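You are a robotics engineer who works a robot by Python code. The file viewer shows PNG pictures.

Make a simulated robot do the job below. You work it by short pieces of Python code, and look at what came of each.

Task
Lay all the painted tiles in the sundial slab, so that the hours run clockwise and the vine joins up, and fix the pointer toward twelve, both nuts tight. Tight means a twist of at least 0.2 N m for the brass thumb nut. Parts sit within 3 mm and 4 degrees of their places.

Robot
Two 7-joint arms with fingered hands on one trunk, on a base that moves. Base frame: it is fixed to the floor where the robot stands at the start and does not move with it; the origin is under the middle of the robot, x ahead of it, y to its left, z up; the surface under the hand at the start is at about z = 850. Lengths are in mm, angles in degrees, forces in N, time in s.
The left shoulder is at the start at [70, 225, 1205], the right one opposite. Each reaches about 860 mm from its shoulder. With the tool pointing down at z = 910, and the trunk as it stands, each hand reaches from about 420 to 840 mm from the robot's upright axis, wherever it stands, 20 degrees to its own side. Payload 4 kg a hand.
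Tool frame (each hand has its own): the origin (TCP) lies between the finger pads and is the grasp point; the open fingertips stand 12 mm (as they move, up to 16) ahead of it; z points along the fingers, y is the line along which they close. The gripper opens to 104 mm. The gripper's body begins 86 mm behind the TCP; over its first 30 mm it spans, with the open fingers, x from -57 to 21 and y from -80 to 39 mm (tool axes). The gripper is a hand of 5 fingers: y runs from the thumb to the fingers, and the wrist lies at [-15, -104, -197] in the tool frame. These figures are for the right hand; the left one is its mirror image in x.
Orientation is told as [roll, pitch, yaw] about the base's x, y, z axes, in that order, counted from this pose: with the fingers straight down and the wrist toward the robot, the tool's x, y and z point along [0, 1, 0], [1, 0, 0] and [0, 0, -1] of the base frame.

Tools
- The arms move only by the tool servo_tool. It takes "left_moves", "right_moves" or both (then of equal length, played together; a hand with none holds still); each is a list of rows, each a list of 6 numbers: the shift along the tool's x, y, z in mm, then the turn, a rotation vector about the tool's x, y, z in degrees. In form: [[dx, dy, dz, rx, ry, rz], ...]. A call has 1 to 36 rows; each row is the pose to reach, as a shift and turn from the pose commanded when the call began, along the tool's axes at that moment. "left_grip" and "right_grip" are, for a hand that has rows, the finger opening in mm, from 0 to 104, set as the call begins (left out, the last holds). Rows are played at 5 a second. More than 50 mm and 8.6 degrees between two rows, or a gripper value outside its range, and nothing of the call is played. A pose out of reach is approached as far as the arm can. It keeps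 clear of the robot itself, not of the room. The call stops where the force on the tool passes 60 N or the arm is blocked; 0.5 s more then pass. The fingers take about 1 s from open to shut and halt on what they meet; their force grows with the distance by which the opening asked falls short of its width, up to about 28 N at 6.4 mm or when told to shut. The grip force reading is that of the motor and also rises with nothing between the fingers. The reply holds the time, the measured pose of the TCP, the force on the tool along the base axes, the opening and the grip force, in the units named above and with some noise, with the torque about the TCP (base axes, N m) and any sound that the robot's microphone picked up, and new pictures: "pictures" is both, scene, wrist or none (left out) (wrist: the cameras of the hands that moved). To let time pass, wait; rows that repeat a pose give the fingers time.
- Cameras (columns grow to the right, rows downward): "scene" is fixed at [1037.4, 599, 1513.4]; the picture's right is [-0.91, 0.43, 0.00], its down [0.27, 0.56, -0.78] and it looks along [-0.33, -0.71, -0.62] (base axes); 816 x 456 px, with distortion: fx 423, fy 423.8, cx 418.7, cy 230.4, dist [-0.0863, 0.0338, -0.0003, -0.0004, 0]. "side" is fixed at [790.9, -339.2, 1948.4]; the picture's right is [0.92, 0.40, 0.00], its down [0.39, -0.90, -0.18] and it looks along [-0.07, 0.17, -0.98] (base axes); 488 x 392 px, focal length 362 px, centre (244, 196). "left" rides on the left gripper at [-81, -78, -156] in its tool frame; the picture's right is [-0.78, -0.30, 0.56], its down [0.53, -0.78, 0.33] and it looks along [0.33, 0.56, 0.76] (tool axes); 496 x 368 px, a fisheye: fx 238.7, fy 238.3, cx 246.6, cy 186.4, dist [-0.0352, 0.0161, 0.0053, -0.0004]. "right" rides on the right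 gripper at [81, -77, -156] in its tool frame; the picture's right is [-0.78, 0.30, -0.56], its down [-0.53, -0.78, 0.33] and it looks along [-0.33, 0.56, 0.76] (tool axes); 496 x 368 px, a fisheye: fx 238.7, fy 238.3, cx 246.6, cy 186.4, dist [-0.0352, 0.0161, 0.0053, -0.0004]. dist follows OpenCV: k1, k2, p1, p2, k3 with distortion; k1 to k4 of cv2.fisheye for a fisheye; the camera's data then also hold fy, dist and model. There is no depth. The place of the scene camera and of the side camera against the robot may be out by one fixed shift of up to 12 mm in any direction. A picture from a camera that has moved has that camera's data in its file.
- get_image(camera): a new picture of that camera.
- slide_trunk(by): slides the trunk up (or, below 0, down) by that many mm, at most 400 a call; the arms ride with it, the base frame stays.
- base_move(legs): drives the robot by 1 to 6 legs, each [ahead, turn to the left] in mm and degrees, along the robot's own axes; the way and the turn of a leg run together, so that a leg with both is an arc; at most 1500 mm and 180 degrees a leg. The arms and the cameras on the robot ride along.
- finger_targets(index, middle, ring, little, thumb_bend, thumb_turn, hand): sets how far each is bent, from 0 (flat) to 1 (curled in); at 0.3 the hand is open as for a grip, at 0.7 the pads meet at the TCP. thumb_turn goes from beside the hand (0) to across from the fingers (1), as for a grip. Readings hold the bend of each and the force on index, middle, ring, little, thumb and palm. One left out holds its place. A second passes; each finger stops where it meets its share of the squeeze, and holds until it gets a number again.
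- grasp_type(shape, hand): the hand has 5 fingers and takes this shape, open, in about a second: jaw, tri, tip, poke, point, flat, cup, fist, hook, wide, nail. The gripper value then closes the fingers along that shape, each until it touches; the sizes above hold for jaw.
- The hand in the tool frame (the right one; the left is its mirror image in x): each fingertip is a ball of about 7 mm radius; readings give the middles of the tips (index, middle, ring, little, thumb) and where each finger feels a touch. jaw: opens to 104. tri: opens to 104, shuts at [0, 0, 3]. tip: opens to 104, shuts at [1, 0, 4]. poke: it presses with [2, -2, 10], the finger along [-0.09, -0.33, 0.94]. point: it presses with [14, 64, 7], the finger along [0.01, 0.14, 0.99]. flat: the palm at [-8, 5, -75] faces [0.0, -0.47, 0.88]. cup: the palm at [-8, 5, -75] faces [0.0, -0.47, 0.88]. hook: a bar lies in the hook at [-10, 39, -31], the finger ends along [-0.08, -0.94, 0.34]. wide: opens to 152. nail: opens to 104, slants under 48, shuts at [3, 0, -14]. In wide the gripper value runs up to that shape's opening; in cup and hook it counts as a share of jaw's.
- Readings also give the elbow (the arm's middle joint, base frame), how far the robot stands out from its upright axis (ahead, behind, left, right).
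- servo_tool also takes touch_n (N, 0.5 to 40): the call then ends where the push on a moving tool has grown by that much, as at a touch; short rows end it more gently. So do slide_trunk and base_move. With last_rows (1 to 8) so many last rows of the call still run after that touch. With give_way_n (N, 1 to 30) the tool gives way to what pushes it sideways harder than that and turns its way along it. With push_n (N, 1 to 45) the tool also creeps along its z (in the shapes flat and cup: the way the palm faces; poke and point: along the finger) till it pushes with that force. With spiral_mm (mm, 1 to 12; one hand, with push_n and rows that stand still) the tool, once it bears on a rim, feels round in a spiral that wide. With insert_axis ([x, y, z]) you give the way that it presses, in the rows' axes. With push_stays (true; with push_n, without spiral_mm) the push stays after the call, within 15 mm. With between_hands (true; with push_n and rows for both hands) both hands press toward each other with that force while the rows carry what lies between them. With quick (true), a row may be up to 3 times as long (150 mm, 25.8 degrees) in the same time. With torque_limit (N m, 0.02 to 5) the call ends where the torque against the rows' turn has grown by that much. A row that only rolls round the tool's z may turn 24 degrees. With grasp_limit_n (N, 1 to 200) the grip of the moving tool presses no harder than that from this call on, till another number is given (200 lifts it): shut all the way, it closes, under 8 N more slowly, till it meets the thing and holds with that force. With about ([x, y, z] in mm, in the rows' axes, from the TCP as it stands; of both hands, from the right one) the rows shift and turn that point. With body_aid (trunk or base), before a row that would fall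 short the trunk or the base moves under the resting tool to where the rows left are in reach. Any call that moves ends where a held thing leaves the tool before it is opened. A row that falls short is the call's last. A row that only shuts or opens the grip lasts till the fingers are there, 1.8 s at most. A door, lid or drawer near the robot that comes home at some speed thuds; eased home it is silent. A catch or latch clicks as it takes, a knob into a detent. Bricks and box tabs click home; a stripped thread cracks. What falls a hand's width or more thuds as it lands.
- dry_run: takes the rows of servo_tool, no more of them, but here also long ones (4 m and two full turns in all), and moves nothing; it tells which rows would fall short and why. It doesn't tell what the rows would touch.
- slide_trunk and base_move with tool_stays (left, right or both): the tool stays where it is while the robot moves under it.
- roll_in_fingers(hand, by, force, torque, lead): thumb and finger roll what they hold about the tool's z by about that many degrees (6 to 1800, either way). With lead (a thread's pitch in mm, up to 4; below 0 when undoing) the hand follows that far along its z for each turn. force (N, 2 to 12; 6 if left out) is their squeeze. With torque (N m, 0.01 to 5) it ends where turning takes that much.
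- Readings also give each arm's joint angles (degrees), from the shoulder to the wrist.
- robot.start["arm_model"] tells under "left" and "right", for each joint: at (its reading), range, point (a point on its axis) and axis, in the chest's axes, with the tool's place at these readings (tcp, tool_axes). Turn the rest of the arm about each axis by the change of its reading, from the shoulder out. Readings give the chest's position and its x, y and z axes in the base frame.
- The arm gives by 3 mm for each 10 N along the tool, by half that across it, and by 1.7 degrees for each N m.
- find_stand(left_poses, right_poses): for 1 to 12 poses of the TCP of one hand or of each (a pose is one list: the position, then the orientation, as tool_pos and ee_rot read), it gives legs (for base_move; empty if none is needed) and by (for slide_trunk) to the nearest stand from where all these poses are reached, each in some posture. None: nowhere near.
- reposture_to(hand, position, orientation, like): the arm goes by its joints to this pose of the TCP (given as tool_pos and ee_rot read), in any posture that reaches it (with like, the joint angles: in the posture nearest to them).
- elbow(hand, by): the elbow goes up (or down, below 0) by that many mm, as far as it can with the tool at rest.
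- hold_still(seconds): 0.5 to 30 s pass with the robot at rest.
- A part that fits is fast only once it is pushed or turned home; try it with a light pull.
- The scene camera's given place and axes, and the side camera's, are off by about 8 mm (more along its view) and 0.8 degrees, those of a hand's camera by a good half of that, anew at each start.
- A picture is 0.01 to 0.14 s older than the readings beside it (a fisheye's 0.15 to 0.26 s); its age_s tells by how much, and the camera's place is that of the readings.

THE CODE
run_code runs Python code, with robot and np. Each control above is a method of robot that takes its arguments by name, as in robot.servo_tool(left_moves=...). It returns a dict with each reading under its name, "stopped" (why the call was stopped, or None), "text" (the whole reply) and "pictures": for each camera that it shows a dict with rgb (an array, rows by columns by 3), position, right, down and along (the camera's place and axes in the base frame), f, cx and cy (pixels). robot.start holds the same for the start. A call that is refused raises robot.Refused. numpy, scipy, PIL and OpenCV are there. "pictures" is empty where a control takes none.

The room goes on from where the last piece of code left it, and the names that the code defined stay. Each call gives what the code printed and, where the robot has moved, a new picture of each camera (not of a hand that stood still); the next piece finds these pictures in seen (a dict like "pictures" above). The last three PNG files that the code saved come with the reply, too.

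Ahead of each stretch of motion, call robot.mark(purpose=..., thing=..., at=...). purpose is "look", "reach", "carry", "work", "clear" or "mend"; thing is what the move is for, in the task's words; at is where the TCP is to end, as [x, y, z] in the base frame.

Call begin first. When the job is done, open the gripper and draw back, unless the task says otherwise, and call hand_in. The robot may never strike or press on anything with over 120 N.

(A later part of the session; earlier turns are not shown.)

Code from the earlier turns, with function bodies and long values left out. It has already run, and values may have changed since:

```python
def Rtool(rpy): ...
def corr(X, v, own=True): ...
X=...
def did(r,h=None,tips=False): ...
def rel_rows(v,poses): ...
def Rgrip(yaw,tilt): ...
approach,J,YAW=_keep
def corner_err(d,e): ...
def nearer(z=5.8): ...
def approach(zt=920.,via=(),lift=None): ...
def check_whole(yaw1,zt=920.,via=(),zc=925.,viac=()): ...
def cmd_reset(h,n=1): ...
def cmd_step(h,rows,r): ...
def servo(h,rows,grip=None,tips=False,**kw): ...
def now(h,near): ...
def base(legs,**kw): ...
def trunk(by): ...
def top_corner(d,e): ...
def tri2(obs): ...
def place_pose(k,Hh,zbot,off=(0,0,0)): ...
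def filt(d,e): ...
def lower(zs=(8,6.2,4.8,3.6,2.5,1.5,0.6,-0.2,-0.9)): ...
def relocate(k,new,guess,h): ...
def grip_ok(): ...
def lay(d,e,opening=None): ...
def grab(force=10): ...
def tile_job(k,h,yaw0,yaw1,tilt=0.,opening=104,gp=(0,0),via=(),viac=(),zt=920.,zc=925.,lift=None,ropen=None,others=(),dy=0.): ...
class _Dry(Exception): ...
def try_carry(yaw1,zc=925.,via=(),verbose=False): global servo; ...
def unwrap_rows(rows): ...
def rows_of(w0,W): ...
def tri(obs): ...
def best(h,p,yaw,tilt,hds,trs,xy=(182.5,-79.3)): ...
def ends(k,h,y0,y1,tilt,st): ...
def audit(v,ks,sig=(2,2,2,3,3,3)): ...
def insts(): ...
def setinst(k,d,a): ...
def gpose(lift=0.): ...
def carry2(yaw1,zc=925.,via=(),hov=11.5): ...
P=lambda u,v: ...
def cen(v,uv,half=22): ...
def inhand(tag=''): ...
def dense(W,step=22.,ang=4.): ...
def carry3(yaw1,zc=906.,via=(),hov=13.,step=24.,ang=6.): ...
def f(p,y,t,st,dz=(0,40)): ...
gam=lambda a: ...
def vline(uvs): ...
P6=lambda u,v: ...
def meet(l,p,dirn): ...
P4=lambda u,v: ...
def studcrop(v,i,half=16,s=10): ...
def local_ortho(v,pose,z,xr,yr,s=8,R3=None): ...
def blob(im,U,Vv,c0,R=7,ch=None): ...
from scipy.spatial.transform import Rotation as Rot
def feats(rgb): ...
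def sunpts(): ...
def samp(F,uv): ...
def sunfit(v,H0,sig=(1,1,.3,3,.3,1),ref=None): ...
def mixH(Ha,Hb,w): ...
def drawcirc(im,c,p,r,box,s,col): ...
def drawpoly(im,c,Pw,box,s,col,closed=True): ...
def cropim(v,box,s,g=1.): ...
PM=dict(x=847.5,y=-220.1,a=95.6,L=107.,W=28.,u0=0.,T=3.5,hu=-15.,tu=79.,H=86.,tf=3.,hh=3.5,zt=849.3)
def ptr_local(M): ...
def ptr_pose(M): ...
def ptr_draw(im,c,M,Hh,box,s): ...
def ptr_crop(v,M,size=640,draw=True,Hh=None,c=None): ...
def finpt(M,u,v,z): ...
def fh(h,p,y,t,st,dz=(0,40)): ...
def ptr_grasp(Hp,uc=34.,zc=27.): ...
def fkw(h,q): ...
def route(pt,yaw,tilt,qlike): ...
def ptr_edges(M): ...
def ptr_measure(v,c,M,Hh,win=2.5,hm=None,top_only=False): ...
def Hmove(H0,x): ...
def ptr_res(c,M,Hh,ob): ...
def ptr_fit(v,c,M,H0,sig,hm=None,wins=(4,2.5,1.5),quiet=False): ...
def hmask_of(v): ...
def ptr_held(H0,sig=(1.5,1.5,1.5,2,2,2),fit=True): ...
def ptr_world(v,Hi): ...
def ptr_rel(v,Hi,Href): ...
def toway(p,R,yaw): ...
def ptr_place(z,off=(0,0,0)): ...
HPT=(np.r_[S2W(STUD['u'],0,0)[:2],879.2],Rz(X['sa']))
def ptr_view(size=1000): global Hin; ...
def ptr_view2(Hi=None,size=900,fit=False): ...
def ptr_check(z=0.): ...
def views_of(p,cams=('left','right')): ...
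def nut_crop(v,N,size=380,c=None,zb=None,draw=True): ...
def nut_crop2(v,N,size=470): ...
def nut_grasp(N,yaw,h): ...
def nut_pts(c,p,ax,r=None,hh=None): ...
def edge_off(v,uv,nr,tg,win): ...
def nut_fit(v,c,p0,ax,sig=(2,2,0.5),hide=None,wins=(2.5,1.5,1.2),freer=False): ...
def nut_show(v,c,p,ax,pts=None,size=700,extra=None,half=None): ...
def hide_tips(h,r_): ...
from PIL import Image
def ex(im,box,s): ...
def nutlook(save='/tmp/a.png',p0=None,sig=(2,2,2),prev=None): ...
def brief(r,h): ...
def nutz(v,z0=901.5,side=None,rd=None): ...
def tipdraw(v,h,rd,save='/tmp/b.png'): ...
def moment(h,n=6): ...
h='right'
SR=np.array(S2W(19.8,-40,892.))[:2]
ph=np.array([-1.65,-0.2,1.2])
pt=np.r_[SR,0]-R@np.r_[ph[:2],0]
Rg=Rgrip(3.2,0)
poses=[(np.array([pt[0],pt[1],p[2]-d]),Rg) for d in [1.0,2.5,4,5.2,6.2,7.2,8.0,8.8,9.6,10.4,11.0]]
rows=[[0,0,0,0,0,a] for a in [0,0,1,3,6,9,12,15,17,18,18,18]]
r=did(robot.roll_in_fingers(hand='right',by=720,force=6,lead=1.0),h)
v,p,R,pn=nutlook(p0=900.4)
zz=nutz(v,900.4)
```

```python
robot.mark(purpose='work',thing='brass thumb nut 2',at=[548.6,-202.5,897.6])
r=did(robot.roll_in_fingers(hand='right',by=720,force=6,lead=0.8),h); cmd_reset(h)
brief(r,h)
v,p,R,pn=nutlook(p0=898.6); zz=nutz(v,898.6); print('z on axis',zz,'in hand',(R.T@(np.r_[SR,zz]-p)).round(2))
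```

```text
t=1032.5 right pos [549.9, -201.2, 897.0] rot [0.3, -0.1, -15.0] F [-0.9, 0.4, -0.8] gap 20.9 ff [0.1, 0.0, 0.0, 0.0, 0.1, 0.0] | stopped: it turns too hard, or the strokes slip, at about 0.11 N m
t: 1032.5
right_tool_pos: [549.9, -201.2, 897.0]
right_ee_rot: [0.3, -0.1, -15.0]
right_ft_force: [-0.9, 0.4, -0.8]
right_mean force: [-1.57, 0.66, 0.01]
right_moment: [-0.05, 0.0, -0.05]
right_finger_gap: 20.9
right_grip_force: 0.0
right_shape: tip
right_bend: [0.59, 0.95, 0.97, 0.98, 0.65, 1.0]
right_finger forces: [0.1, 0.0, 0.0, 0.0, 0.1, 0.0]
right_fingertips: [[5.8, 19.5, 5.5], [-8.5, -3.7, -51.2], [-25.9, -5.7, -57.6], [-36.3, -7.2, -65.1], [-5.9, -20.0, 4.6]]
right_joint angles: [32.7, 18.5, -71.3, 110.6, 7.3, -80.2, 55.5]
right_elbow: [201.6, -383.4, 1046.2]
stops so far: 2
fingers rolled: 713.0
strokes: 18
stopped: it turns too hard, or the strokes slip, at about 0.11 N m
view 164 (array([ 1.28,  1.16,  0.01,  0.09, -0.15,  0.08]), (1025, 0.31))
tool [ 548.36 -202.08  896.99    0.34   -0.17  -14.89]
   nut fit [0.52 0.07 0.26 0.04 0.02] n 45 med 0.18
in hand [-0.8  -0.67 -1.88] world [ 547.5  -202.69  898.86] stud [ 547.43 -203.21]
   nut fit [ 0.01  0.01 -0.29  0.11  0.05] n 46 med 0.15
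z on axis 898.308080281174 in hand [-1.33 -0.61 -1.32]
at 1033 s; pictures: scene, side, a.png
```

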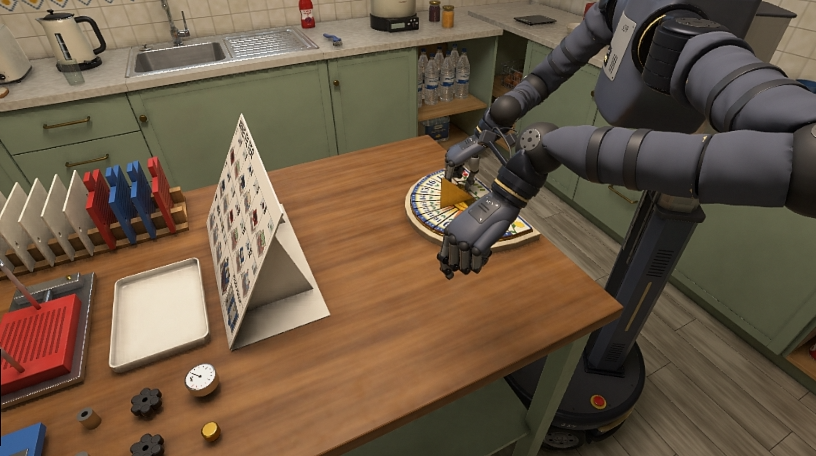

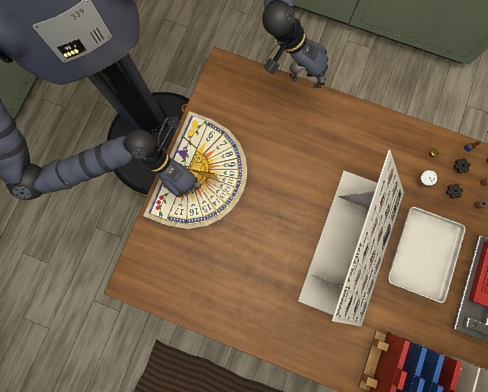

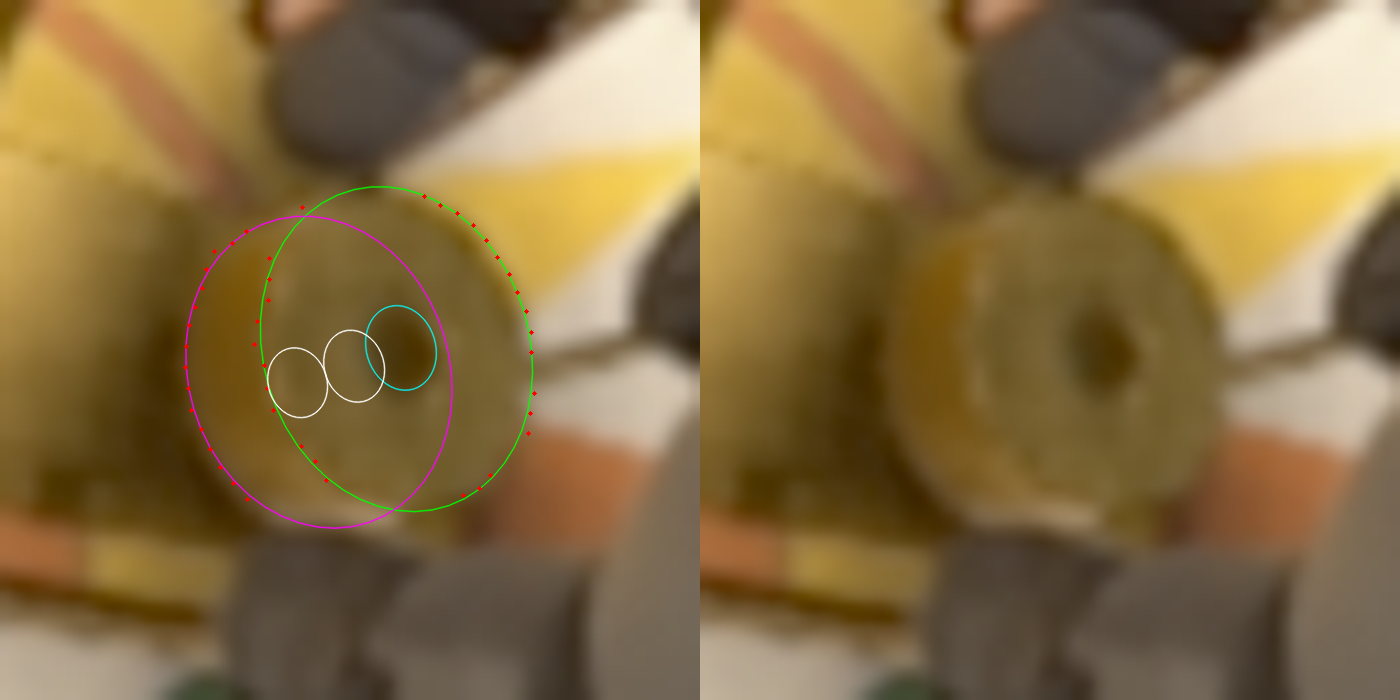

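```python
robot.mark(purpose='work',thing='brass thumb nut 2',at=[548.0,-203.0,896.8])
r=servo(h,[[-0.7,-0.3,0.2,0,0,0],[-1.3,-0.5,0.3,0,0,0]],grip=34)
mb=moment(h,3)
r=servo(h,[[0]*6]*3,grip=0,grasp_limit_n=200)
print(r['right_fingertips'][0],r['right_fingertips'][4],r['right_touch'],r['right_finger forces'],r['right_mean force'])
m0=moment(h,2); pre=m0[2]-mb[2]
ok=min(r['right_finger forces'][0],r['right_finger forces'][4])>18 and np.linalg.norm(r['right_mean force'])<6
if ok:
    rows=[[0,0,0,0,0,a] for a in np.arange(1,37)*1.25]
    r=servo(h,rows,torque_limit=float(np.clip(0.29-pre,0.18,0.32)),about=[0,-0.1,0])
    print(r['stopped'],r['right_moment'],r['right_ee_rot'],r['right_fingertips'][0],r['right_fingertips'][4],r['right_touch'],r['right_finger forces'])
    m1=moment(h,3); print('applied',m1[2]-mb[2])
    YAW[h]=r['right_ee_rot'][2]
r=servo(h,[[0]*6],grip=36); brief(r,h)
```

```text
t=1033.5 right pos [548.1, -202.8, 894.1] rot [0.3, -0.1, -15.0] F [0.0, -0.5, -0.7] gap 30.3 ff [0.0, 0.0, 0.0, 0.0, 0.0, 0.0] | stopped: None
moment z [ 0.   -0.02 -0.01] mean [ 0.02   0.003 -0.01 ] F [-0.03 -0.01 -0.03]
t=1037.3 right pos [547.8, -202.9, 894.3] rot [0.2, -0.2, -15.0] F [1.9, 0.0, -2.5] gap 13.6 ff [26.6, 0.0, 0.0, 0.0, 24.6, 0.1] | stopped: None
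[0.9, 13.6, 3.8] [-0.5, -16.1, 2.6] [[1.7, 11.2, 3.9], None, None, None, [-0.1, -12.2, 2.8]] [26.6, 0.0, 0.0, 0.0, 24.6, 0.1] [0.46, -0.41, 0.07]
moment z [ 0.   -0.02] mean [-0.05  -0.035 -0.01 ] F [ 1.44 -1.03 -1.69]
t=1041.8 right pos [548.8, -201.0, 896.1] rot [0.7, -0.7, -26.9] F [1.3, 2.4, -0.2] gap 13.0 ff [31.1, 0.0, 0.0, 0.0, 29.0, 0.1] | stopped: stopped in row 12 (right hand): the torque grew by the amount asked; the commanded pose is now the measured one
   (command track reset) [-0.3  1.3  0. ] [-0.3 -0.9 33.1]
stopped in row 12 (right hand): the torque grew by the amount asked; the commanded pose is now the measured one [0.04, -0.16, 0.32] [0.7, -0.7, -26.9] [0.9, 13.6, 3.8] [-2.1, -15.9, 2.6] [[-0.4, 13.5, 7.6], None, None, None, [-0.7, -11.9, 1.7]] [31.1, 0.0, 0.0, 0.0, 29.0, 0.1]
moment z [0.33 0.36 0.47] mean [ 0.057 -0.157  0.387] F [ 1.27  2.07 -0.28]
applied 0.39666666666666667
t=1045.2 right pos [547.9, -203.5, 896.9] rot [0.3, -0.5, -27.4] F [-0.5, 0.6, 0.5] gap 34.9 ff [0.0, 0.0, 0.0, 0.0, 0.0, 0.0] | stopped: None
t: 1045.2
right_tool_pos: [547.9, -203.5, 896.9]
right_ee_rot: [0.3, -0.5, -27.4]
right_ft_force: [-0.5, 0.6, 0.5]
right_mean force: [0.41, 0.29, -0.1]
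right_moment: [0.0, 0.02, 0.02]
right_finger_gap: 34.9
right_grip_force: 0.1
right_shape: tip
right_bend: [0.55, 0.93, 0.95, 0.96, 0.55, 1.0]
right_finger forces: [0.0, 0.0, 0.0, 0.0, 0.0, 0.0]
right_fingertips: [[-0.2, 24.4, 3.8], [-9.7, -4.5, -46.8], [-25.9, -7.3, -55.0], [-36.2, -8.5, -62.3], [0.6, -27.0, 2.9]]
right_joint angles: [29.7, 14.4, -69.9, 109.3, -0.2, -88.2, 64.1]
right_elbow: [210.0, -358.6, 1031.2]
right joints allow a turn about the tool's z of: [50.0, -240.0]
stops so far: 2
at 1045 s; pictures: scene, right, side
```

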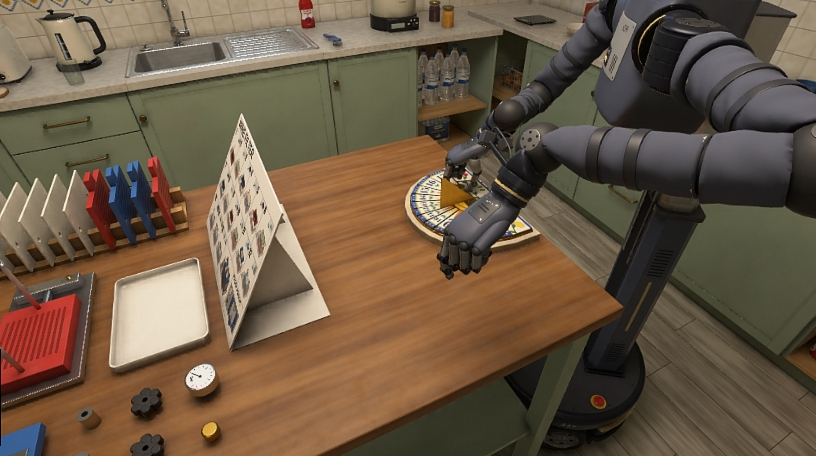

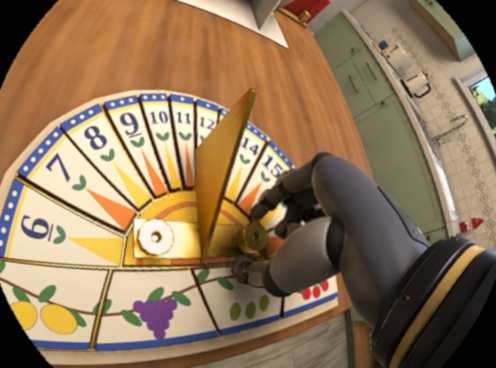

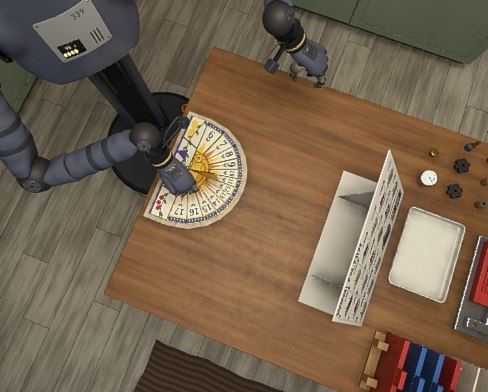

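```python
v,p,R,pn=nutlook(p0=898.3); zz=nutz(v,898.3); print('z on axis',zz,'in hand',(R.T@(np.r_[SR,zz]-p)).round(2))
print('nut1',nutz(v,898.3,side='left'))
box=np.array([120,180,300,290]); im=cropim(v,box,8,0.7); c=corr(X,v)
pl,f1,f2,ho=ptr_local(PM); raw=im.copy()
for V_ in (pl,): drawpoly(im,c,V_@HPT[1].T+HPT[0],box,8,(0,255,0))
Image.fromarray(im).save('/tmp/b.png'); print(pl)
```

```text
view 165 (array([ 0.04, -0.08, -0.1 ,  0.02, -0.1 ,  0.08]), (1006, 0.28))
tool [ 548.19 -202.62  896.1     0.43   -0.28  -27.36]
   nut fit [0.23 0.1  0.65 0.04 0.07] n 52 med 0.20
in hand [-0.63 -0.49 -2.86] world [ 547.45 -202.96  898.95] stud [ 547.43 -203.21]
   nut fit [0.   0.   0.35 0.06 0.09] n 51 med 0.21
z on axis 898.6528323221714 in hand [-0.86 -0.39 -2.56]
   nut fit [ 0.03  0.01 -1.95 -0.4   0.02] n 55 med 0.36
nut1 896.3508886291048
[[ 13.58553289  52.57220174   3.        ]
 [ 13.58553289 -52.57220174   3.        ]
 [-13.51549138 -52.57220174   3.        ]
 [-13.51549138  52.57220174   3.        ]]
at 1045 s; pictures: a.png, b.png
```

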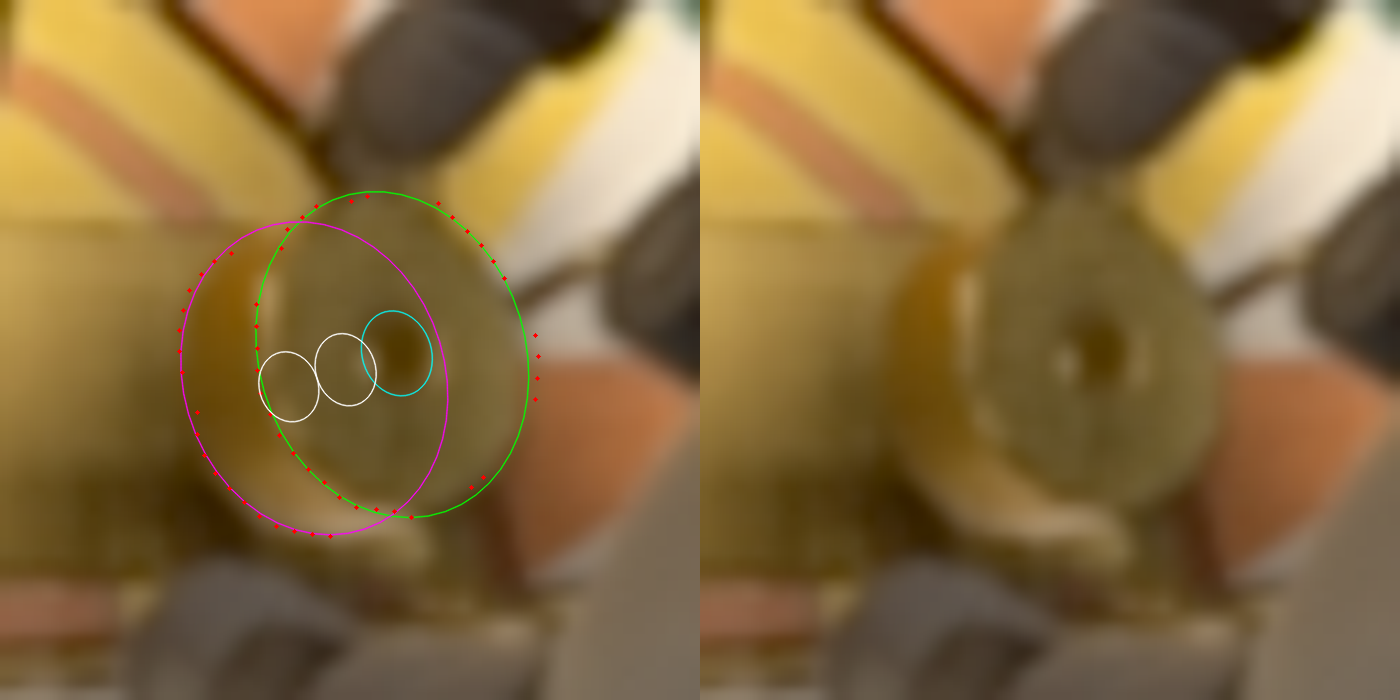

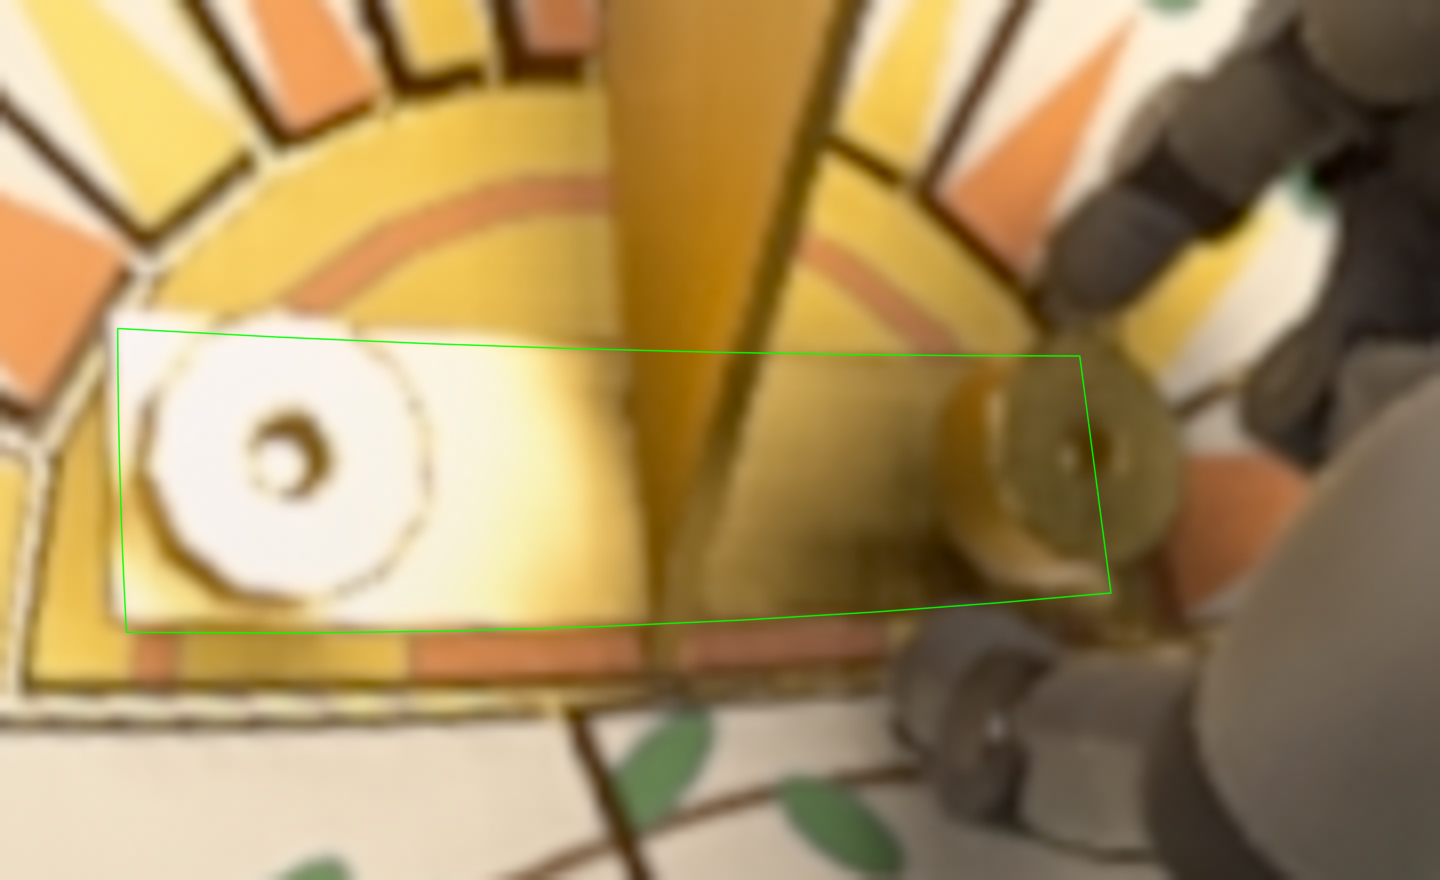

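```python
robot.mark(purpose='work',thing='brass thumb nut 2',at=[547.6,-203.3,897.7])
rows=[[-0.8*f,-0.3*f,-1.6*min(1,2*f),0,0,-20*f] for f in (0.2,0.55,0.85,1.0)]
r=servo(h,rows); YAW[h]=-7
v,p,R,pn=nutlook(p0=898.5); ih=R.T@(np.r_[SR,898.5]-p); print('in hand',ih.round(2))
```

```text
t=1046.3 right pos [547.1, -203.1, 897.3] rot [0.1, -0.4, -7.6] F [-0.5, -0.7, -0.1] gap 34.9 ff [0.0, 0.0, 0.0, 0.0, 0.0, 0.0] | stopped: None
view 166 (array([-1.31, -4.05,  1.22, -1.33,  0.74,  1.81]), (998, 0.29))
tool [ 547.06 -203.11  896.81    0.15   -0.41   -9.94]
   nut fit [0.33 0.25 0.42 0.04 0.08] n 54 med 0.17
in hand [ 0.31  0.15 -2.1 ] world [ 547.24 -202.84  898.92] stud [ 547.43 -203.21]
in hand [-0.03  0.39 -1.69]
at 1046 s; pictures: scene, right, side, a.png
```

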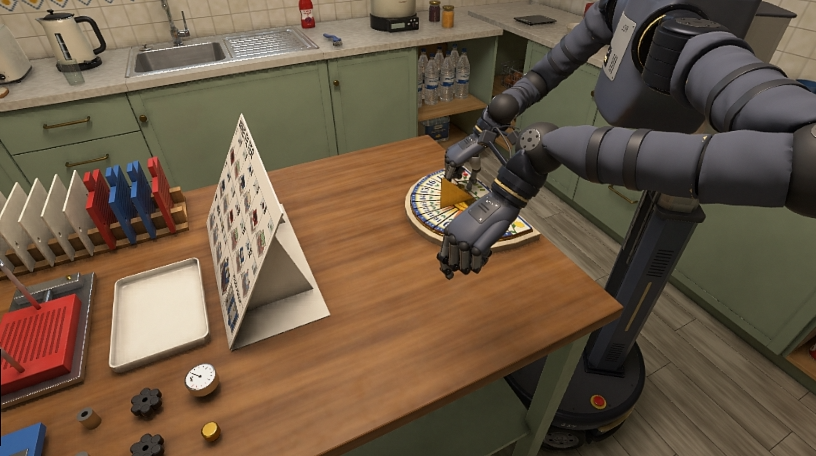

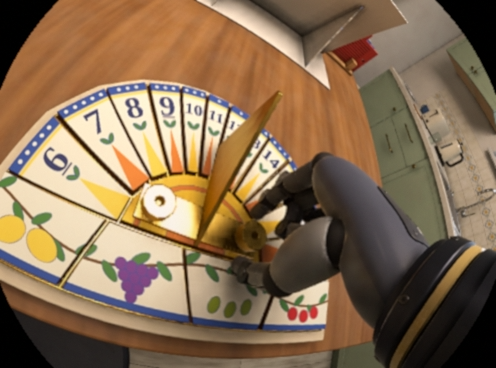

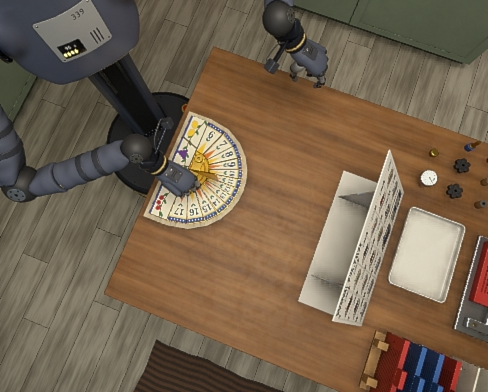

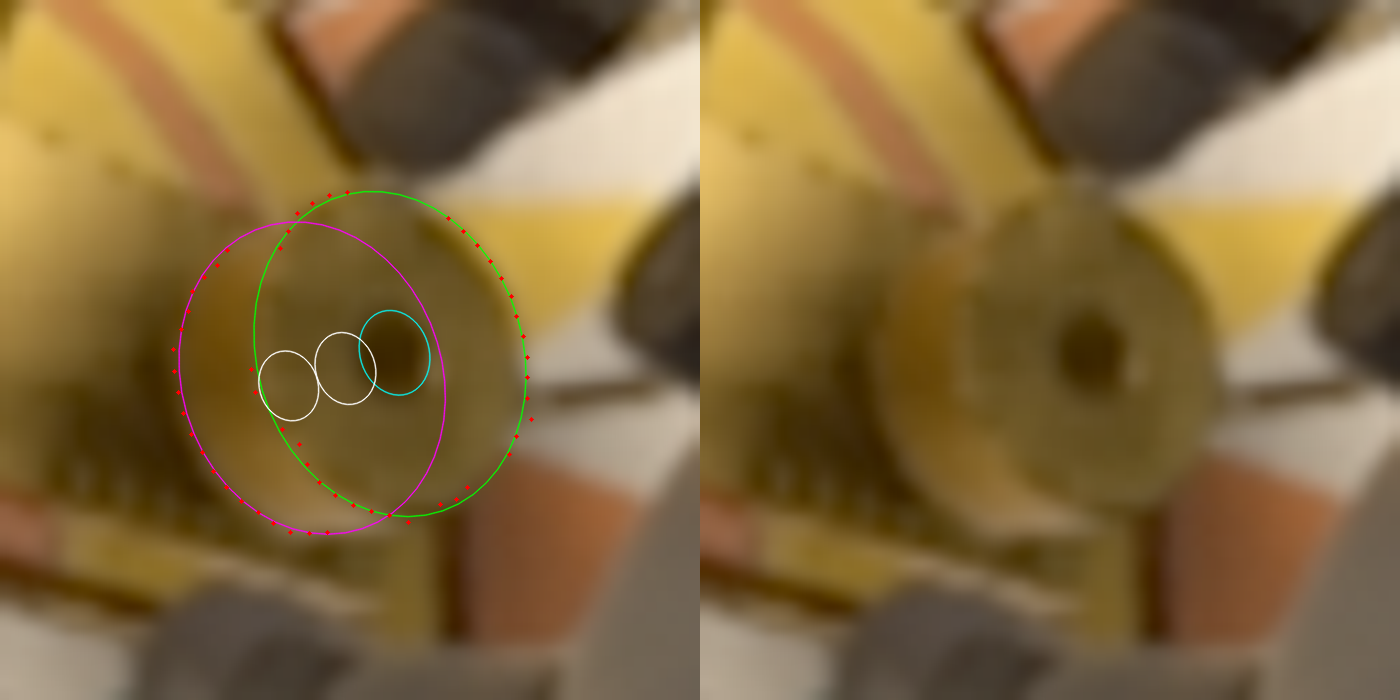

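```python
r=did(robot.hold_still(seconds=0.5),h)
v,p,R,pn=nutlook(p0=898.5); ih=R.T@(np.r_[SR,898.5]-p); print('in hand',ih.round(2))
if abs(ih[0])<0.9 and abs(ih[1])<1.2 and -1.8<ih[2]<-0.3:
    mb=moment(h,3)
    r=servo(h,[[0]*6]*3,grip=0,grasp_limit_n=200)
    print(r['right_fingertips'][0],r['right_fingertips'][4],r['right_touch'],r['right_finger forces'],r['right_mean force'])
    m0=moment(h,2); pre=m0[2]-mb[2]
    if min(r['right_finger forces'][0],r['right_finger forces'][4])>18 and np.linalg.norm(r['right_mean force'])<6:
        rows=[[0,0,0,0,0,a] for a in np.arange(1,31)*0.8]
        r=servo(h,rows,torque_limit=float(np.clip(0.27-pre,0.15,0.32)),about=[ih[0],ih[1],0])
        print(r['stopped'],r['right_moment'],r['right_ee_rot'],r['right_fingertips'][0],r['right_fingertips'][4],r['right_touch'],r['right_finger forces'])
        for i in range(3):
            r_=robot.hold_still(seconds=0.5); print(r_['right_moment'],r_['right_mean force'],r_['right_touch'][0],r_['right_touch'][4],r_['right_finger forces'],r_['right_ee_rot'])
        YAW[h]=r['right_ee_rot'][2]
    r=servo(h,[[0]*6],grip=40); brief(r,h)
```

```text
t=1046.8 right pos [547.2, -203.1, 897.5] rot [0.2, -0.4, -7.7] F [0.3, -0.6, -0.1] gap 34.9 ff [0.0, 0.0, 0.0, 0.0, 0.0, 0.1] | stopped: None
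view 167 (array([-0.26,  0.48, -0.14,  0.05, -0.06, -0.05]), (994, 0.29))
tool [ 547.17 -202.6   897.15    0.23   -0.47   -7.56]
   nut fit [0.37 0.25 0.43 0.02 0.15] n 56 med 0.11
in hand [-0.2   0.11 -1.78] world [ 547.23 -202.81  898.93] stud [ 547.43 -203.21]
in hand [-0.57  0.35 -1.35]
moment z [-0.04 -0.02  0.02] mean [-0.007 -0.007 -0.013] F [ 0.09 -0.06 -0.06]
t=1050.3 right pos [547.4, -203.6, 897.2] rot [0.2, -0.6, -7.4] F [0.8, -1.4, -0.2] gap 15.7 ff [27.3, 0.0, 0.0, 0.0, 25.9, 0.1] | stopped: None
[0.0, 15.7, 3.9] [1.4, -16.3, 1.7] [[1.2, 11.2, 4.3], None, None, None, [0.6, -11.0, 1.5]] [27.3, 0.0, 0.0, 0.0, 25.9, 0.1] [0.7, -0.57, -0.01]
moment z [-0.05 -0.05] mean [-0.01  -0.045 -0.05 ] F [ 1.23 -1.57  0.14]
t=1058.7 right pos [548.9, -203.7, 897.4] rot [0.6, -0.5, -30.8] F [-0.7, -0.7, 0.2] gap 15.0 ff [27.5, 0.1, 0.0, 0.0, 27.1, 0.0] | stopped: None
None [-0.02, -0.05, 0.18] [0.6, -0.5, -30.8] [1.6, 13.9, 4.0] [0.8, -15.5, 2.5] [[1.0, 11.5, 4.3], None, None, None, [-0.3, -11.1, 1.6]] [27.5, 0.1, 0.0, 0.0, 27.1, 0.0]
[-0.04, -0.04, 0.2] [-0.65, -0.73, -0.02] [1.3, 10.9, 3.9] [-0.3, -11.6, 1.9] [27.4, 0.0, 0.1, 0.0, 26.9, 0.0] [0.6, -0.5, -30.8]
[-0.01, -0.06, 0.18] [-0.26, -0.05, 0.24] [1.9, 11.8, 4.1] [0.0, -11.7, 2.0] [27.3, 0.1, 0.1, 0.0, 27.0, 0.0] [0.6, -0.5, -30.8]
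[0.02, -0.03, 0.23] [-0.07, -0.51, 0.43] [1.0, 11.3, 4.9] [1.6, -12.7, 2.5] [27.0, 0.1, 0.0, 0.0, 26.6, 0.0] [0.6, -0.5, -30.8]
t=1061.7 right pos [547.3, -202.3, 896.3] rot [0.5, -0.5, -31.0] F [0.6, -0.4, 0.5] gap 40.1 ff [0.1, 0.1, 0.0, 0.1, 0.1, 0.0] | stopped: None
t: 1061.7
right_tool_pos: [547.3, -202.3, 896.3]
right_ee_rot: [0.5, -0.5, -31.0]
right_ft_force: [0.6, -0.4, 0.5]
right_mean force: [-0.25, -0.17, 0.36]
right_moment: [0.0, 0.0, -0.03]
right_finger_gap: 40.1
right_grip_force: 0.1
right_shape: tip
right_bend: [0.54, 0.93, 0.96, 0.97, 0.53, 1.0]
right_finger forces: [0.1, 0.1, 0.0, 0.1, 0.1, 0.0]
right_fingertips: [[-0.3, 27.9, 3.9], [-7.9, -4.0, -48.2], [-25.7, -8.0, -57.7], [-36.9, -7.8, -63.5], [0.2, -28.5, 3.3]]
right_joint angles: [28.8, 13.2, -69.2, 108.9, -2.2, -90.5, 66.3]
right_elbow: [209.4, -349.9, 1030.0]
right joints allow a turn about the tool's z of: [40.0, -250.0]
stops so far: 2
at 1062 s; pictures: scene, right, side, a.png
```

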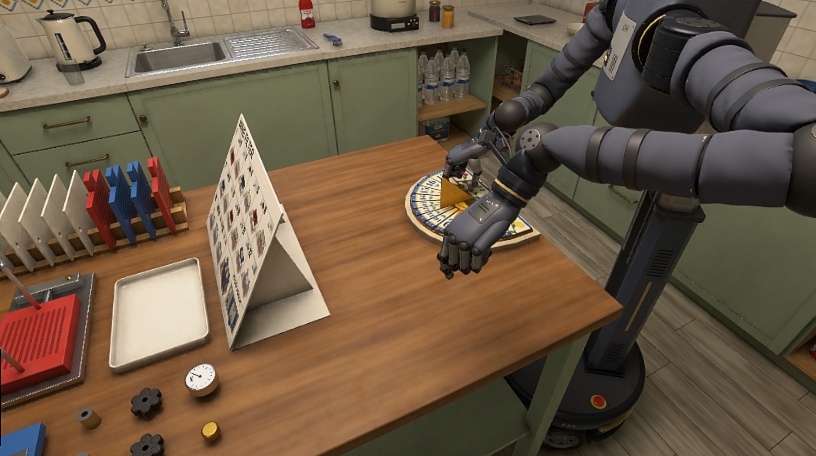

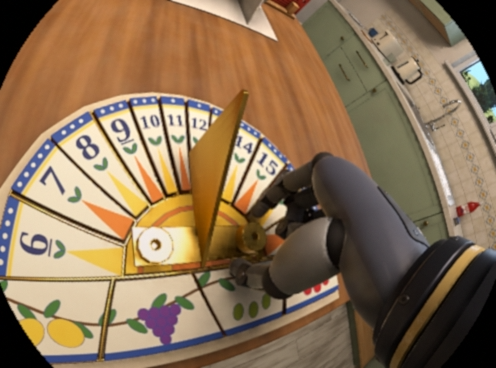

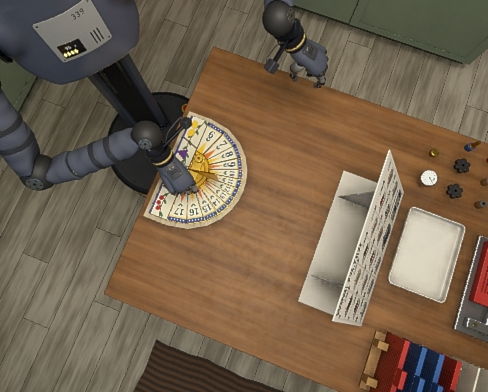

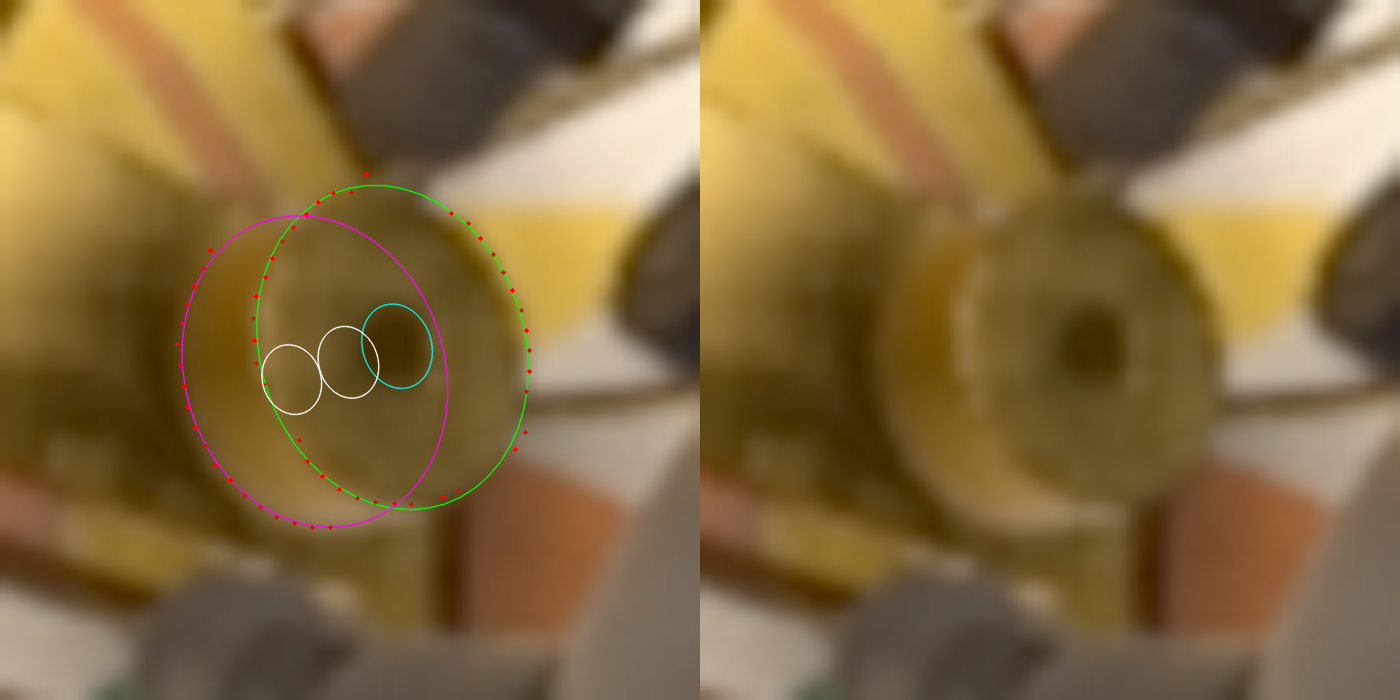

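```python
r=did(robot.hold_still(seconds=0.5),h)
v,p,R,pn=nutlook(p0=898.5); print('in hand',(R.T@(np.r_[SR,898.5]-p)).round(2))
robot.mark(purpose='work',thing='brass thumb nut 2',at=[547.4,-203.3,897.6])
w=toway(p,R,-31); e=np.r_[np.r_[SR,898.5]-Rgrip(2,0)@np.array([0.2,0,-0.9]),0,0,2]
poses=[]
for f in (0.1,0.32,0.56,0.78,0.93,1.0,1.0):
    q=w+(e-w)*f; poses.append((q[:3],Rtool(q[3:])))
r=servo(h,rel_rows(v,poses)); YAW[h]=2
r=did(robot.hold_still(seconds=0.5),h)
v,p,R,pn=nutlook(p0=898.5); ih=R.T@(np.r_[SR,898.5]-p); print('in hand',ih.round(2))
```

```text
t=1062.2 right pos [547.3, -202.3, 896.4] rot [0.5, -0.5, -31.0] F [0.6, -0.1, -0.1] gap 40.0 ff [0.0, 0.0, 0.0, 0.0, 0.0, 0.1] | stopped: None
view 168 (array([ 1.03, -0.85, -0.26, -0.12, -0.08, -0.03]), (1023, 0.26))
tool [ 548.18 -203.15  897.39    0.59   -0.33  -31.06]
   nut fit [0.33 0.49 1.27 0.11 0.04] n 58 med 0.26
in hand [-0.08 -1.09 -2.39] world [ 547.18 -202.67  899.77] stud [ 547.43 -203.21]
in hand [-0.43 -0.61 -1.12]
t=1064.0 right pos [547.9, -203.8, 897.7] rot [0.0, 0.2, 1.7] F [0.2, 0.2, 0.3] gap 40.0 ff [0.0, 0.0, 0.1, 0.1, 0.0, 0.1] | stopped: None
t=1064.5 right pos [547.8, -203.6, 897.7] rot [0.0, 0.2, 1.7] F [1.0, 0.2, 0.3] gap 40.0 ff [0.1, 0.0, 0.1, 0.0, 0.1, 0.1] | stopped: None
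view 169 (array([-0.56,  0.84,  0.51,  0.06,  0.03, -0.05]), (990, 0.3))
tool [ 547.48 -203.77  896.27   -0.05    0.07    1.67]
   nut fit [0.43 0.01 0.29 0.02 0.07] n 61 med 0.16
in hand [ 0.99 -0.04 -2.52] world [ 547.41 -202.78  898.79] stud [ 547.43 -203.21]
in hand [ 0.56 -0.03 -2.23]
at 1065 s; pictures: scene, right, side, a.png
```

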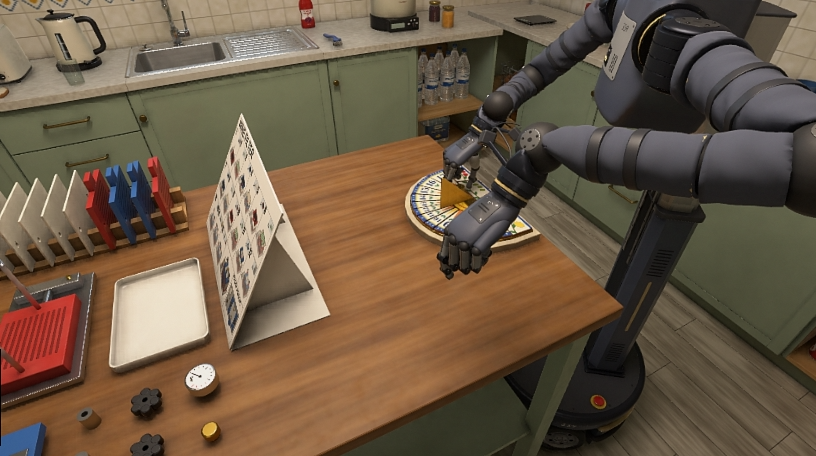

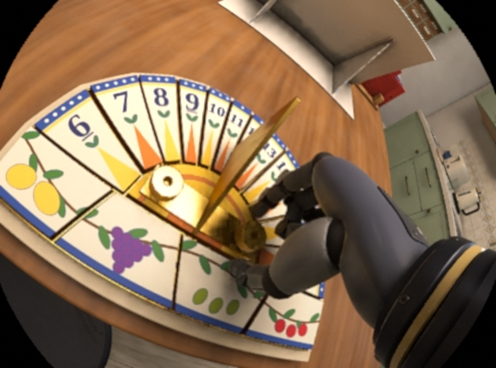

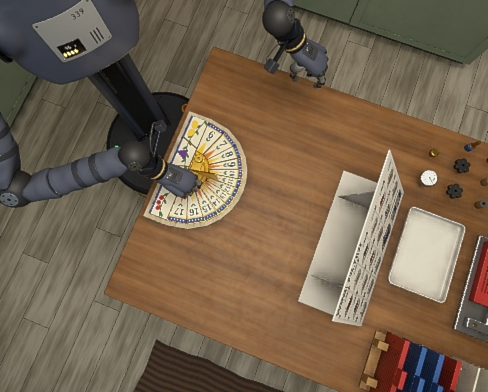

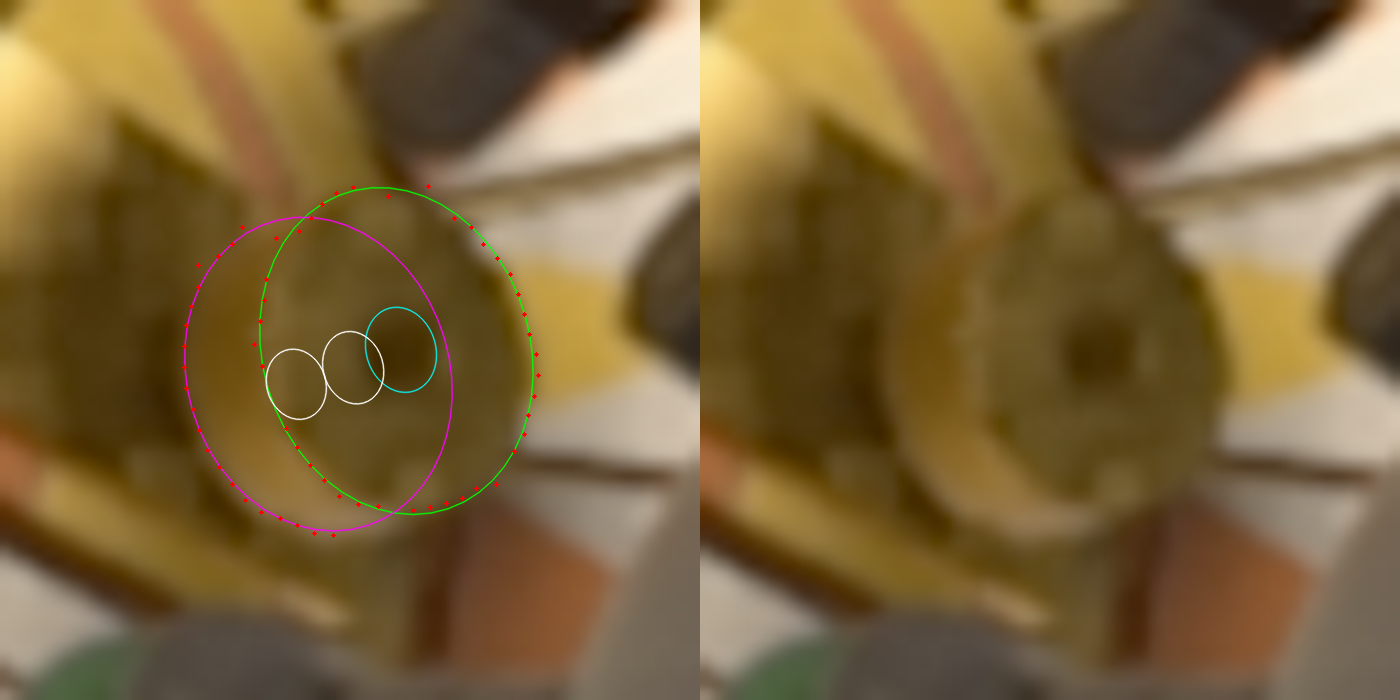

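```python
r=servo(h,[[0.2,0,-1.2,0,0,0]])
mb=moment(h,3)
r=servo(h,[[0]*6]*3,grip=0,grasp_limit_n=200)
print(r['right_fingertips'][0],r['right_fingertips'][4],r['right_touch'],r['right_finger forces'],r['right_mean force'])
m0=moment(h,2); pre=m0[2]-mb[2]
if min(r['right_finger forces'][0],r['right_finger forces'][4])>18 and np.linalg.norm(r['right_mean force'])<6:
    rows=[[0,0,0,0,0,a] for a in np.arange(1,33)*1.15]
    r=servo(h,rows,torque_limit=float(np.clip(0.31-pre,0.15,0.36)),about=[0.3,0,0])
    print(r['stopped'],r['right_moment'],r['right_ee_rot'],r['right_fingertips'][0],r['right_fingertips'][4],r['right_touch'],r['right_finger forces'])
    for i in range(3):
        r_=robot.hold_still(seconds=0.5); print(r_['right_moment'],r_['right_mean force'],r_['right_touch'][0],r_['right_touch'][4],r_['right_finger forces'],r_['right_ee_rot'])
    YAW[h]=r['right_ee_rot'][2]
r=servo(h,[[0]*6],grip=40); brief(r,h)
```

```text
t=1065.0 right pos [546.4, -203.4, 899.1] rot [0.0, 0.2, 1.7] F [0.8, 0.9, 1.1] gap 40.0 ff [0.0, 0.1, 0.0, 0.0, 0.0, 0.0] | stopped: None
moment z [0.02 0.   0.01] mean [ 0.   -0.01  0.01] F [-0.15  0.12 -0.08]
t=1068.6 right pos [547.1, -202.6, 898.1] rot [0.0, 0.1, 1.8] F [0.8, 0.8, -0.2] gap 13.5 ff [27.3, 0.0, 0.0, 0.1, 26.6, 0.0] | stopped: None
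[1.1, 15.1, 3.3] [-1.5, -15.3, 2.1] [[0.3, 11.5, 4.2], None, None, None, [0.3, -12.3, 2.4]] [27.3, 0.0, 0.0, 0.1, 26.6, 0.0] [0.46, 0.45, 0.61]
moment z [0.08 0.07] mean [-0.015 -0.075  0.075] F [ 0.37  1.21 -0.06]
t=1073.5 right pos [557.3, -202.8, 899.4] rot [0.1, -0.5, -16.3] F [9.9, 1.5, -3.5] gap 5.8 ff [25.5, 0.0, 0.0, 0.0, 0.0, 0.1] | stopped: stopped in row 18 (right hand): the held thing left the tool; the commanded pose is now the measured one
   (command track reset) [9.8 0.3 0. ] [-0.  -0.4 18.6]
stopped in row 18 (right hand): the held thing left the tool; the commanded pose is now the measured one [0.02, -0.01, 0.04] [0.1, -0.5, -16.3] [2.1, 5.4, 2.2] [11.0, 8.2, -6.0] [[3.9, 5.6, -1.3], None, None, None, None] [25.5, 0.0, 0.0, 0.0, 0.0, 0.1]
[-0.01, 0.0, 0.04] [10.72, 1.43, -3.88] [4.4, 5.1, -1.0] None [25.4, 0.1, 0.1, 0.0, 0.0, 0.0] [0.1, -0.6, -16.3]
[0.0, -0.06, 0.0] [11.15, 1.62, -2.89] [3.5, 5.4, 0.0] None [26.0, 0.0, 0.1, 0.1, 0.0, 0.1] [0.1, -0.6, -16.3]
[-0.01, -0.07, 0.02] [11.54, 1.52, -3.34] [2.7, 4.8, 0.4] None [25.8, 0.1, 0.0, 0.0, 0.1, 0.0] [0.1, -0.6, -16.3]
t=1076.9 right pos [555.7, -201.5, 900.3] rot [0.1, -0.6, -16.3] F [0.9, -0.1, -0.3] gap 42.3 ff [0.0, 0.0, 0.0, 0.0, 0.0, 0.0] | stopped: None
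t: 1076.9
right_tool_pos: [555.7, -201.5, 900.3]
right_ee_rot: [0.1, -0.6, -16.3]
right_ft_force: [0.9, -0.1, -0.3]
right_mean force: [4.02, 1.45, -0.53]
right_moment: [-0.01, 0.0, 0.03]
right_finger_gap: 42.3
right_grip_force: 0.1
right_shape: tip
right_bend: [0.54, 0.93, 0.95, 0.96, 0.53, 1.0]
right_finger forces: [0.0, 0.0, 0.0, 0.0, 0.0, 0.0]
right_fingertips: [[0.0, 27.5, 5.1], [-7.7, -3.9, -46.9], [-24.9, -6.6, -56.0], [-36.5, -8.1, -61.5], [-0.5, -29.4, 3.0]]
right_joint angles: [32.6, 17.1, -70.6, 109.7, 6.1, -81.2, 55.9]
right_elbow: [207.5, -378.6, 1043.9]
right joints allow a turn about the tool's z of: [60.0, -230.0]
stops so far: 2
at 1077 s; pictures: scene, right, side
```

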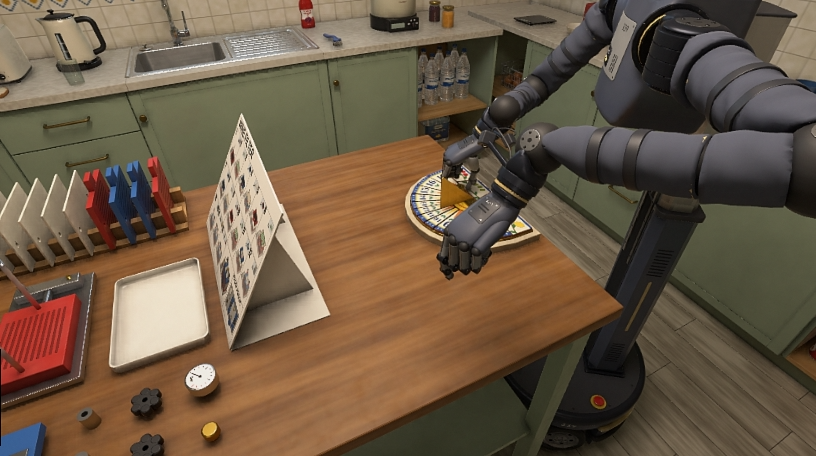

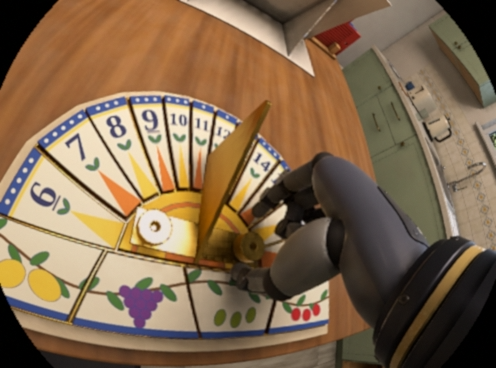

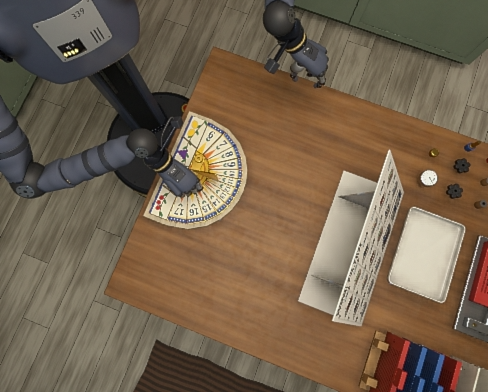

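```python
r=did(robot.hold_still(seconds=0.5),h)
v,p,R,pn=nutlook(p0=898.5); print('in hand',(R.T@(np.r_[SR,898.5]-p)).round(2))
robot.mark(purpose='mend',thing='brass thumb nut 2',at=[547.4,-203.3,896.8])
Re=Rgrip(0,0)@Rot.from_euler('x',-2.5,degrees=True).as_matrix(); pe=np.r_[SR,898.5]-Re@np.array([0.1,0,-1.5])
rv=Rot.from_matrix(R.T@Re).as_rotvec()
poses=[(p+(pe-p)*np.array([min(1,1.4*f),min(1,1.4*f),f]),R@Rot.from_rotvec(rv*f).as_matrix()) for f in (0.15,0.45,0.75,0.93,1.0,1.0)]
r=servo(h,rel_rows(v,poses)); YAW[h]=0
r=did(robot.hold_still(seconds=0.5),h)
v,p,R,pn=nutlook(p0=898.5); ih=R.T@(np.r_[SR,898.5]-p); print('in hand',ih.round(2),'z',nutz(v,898.5))
```

```text
t=1077.5 right pos [555.9, -201.4, 900.4] rot [0.1, -0.6, -16.3] F [0.2, 0.6, -0.1] gap 42.2 ff [0.1, 0.0, 0.0, 0.0, 0.0, 0.1] | stopped: None
view 170 (array([ 1.28,  0.57, -0.11, -0.01, -0.18,  0.08]), (1009, 0.28))
tool [ 555.5  -202.05  900.45    0.18   -0.56  -16.34]
   nut fit [ 0.53  0.31  0.96  0.11 -0.04] n 47 med 0.24
in hand [-2.85 -7.74  0.91] world [ 547.28 -202.61  899.46] stud [ 547.43 -203.21]
in hand [-3.39 -7.44  1.87]
t=1078.7 right pos [545.4, -203.6, 897.6] rot [-0.4, -2.0, 0.0] F [0.7, -0.5, 0.5] gap 42.2 ff [0.0, 0.1, 0.1, 0.0, 0.0, 0.1] | stopped: None
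t=1079.2 right pos [545.4, -203.7, 897.7] rot [-0.3, -2.0, 0.1] F [-0.1, 0.3, -0.6] gap 42.2 ff [0.0, 0.0, 0.1, 0.0, 0.1, 0.1] | stopped: None
view 171 (array([-0.28,  0.79,  0.26, -0.01, -0.1 ,  0.13]), (979, 0.28))
tool [ 544.7  -203.93  896.04   -0.31   -2.08    0.11]
   nut fit [0.36 0.22 0.44 0.02 0.15] n 56 med 0.17
in hand [ 1.06  2.61 -2.81] world [ 547.2  -202.85  898.94] stud [ 547.43 -203.21]
   nut fit [ 0.01  0.01 -0.06  0.05  0.18] n 57 med 0.15
in hand [ 0.7   2.81 -2.37] z 898.44464131572
at 1079 s; pictures: scene, right, side, a.png
```

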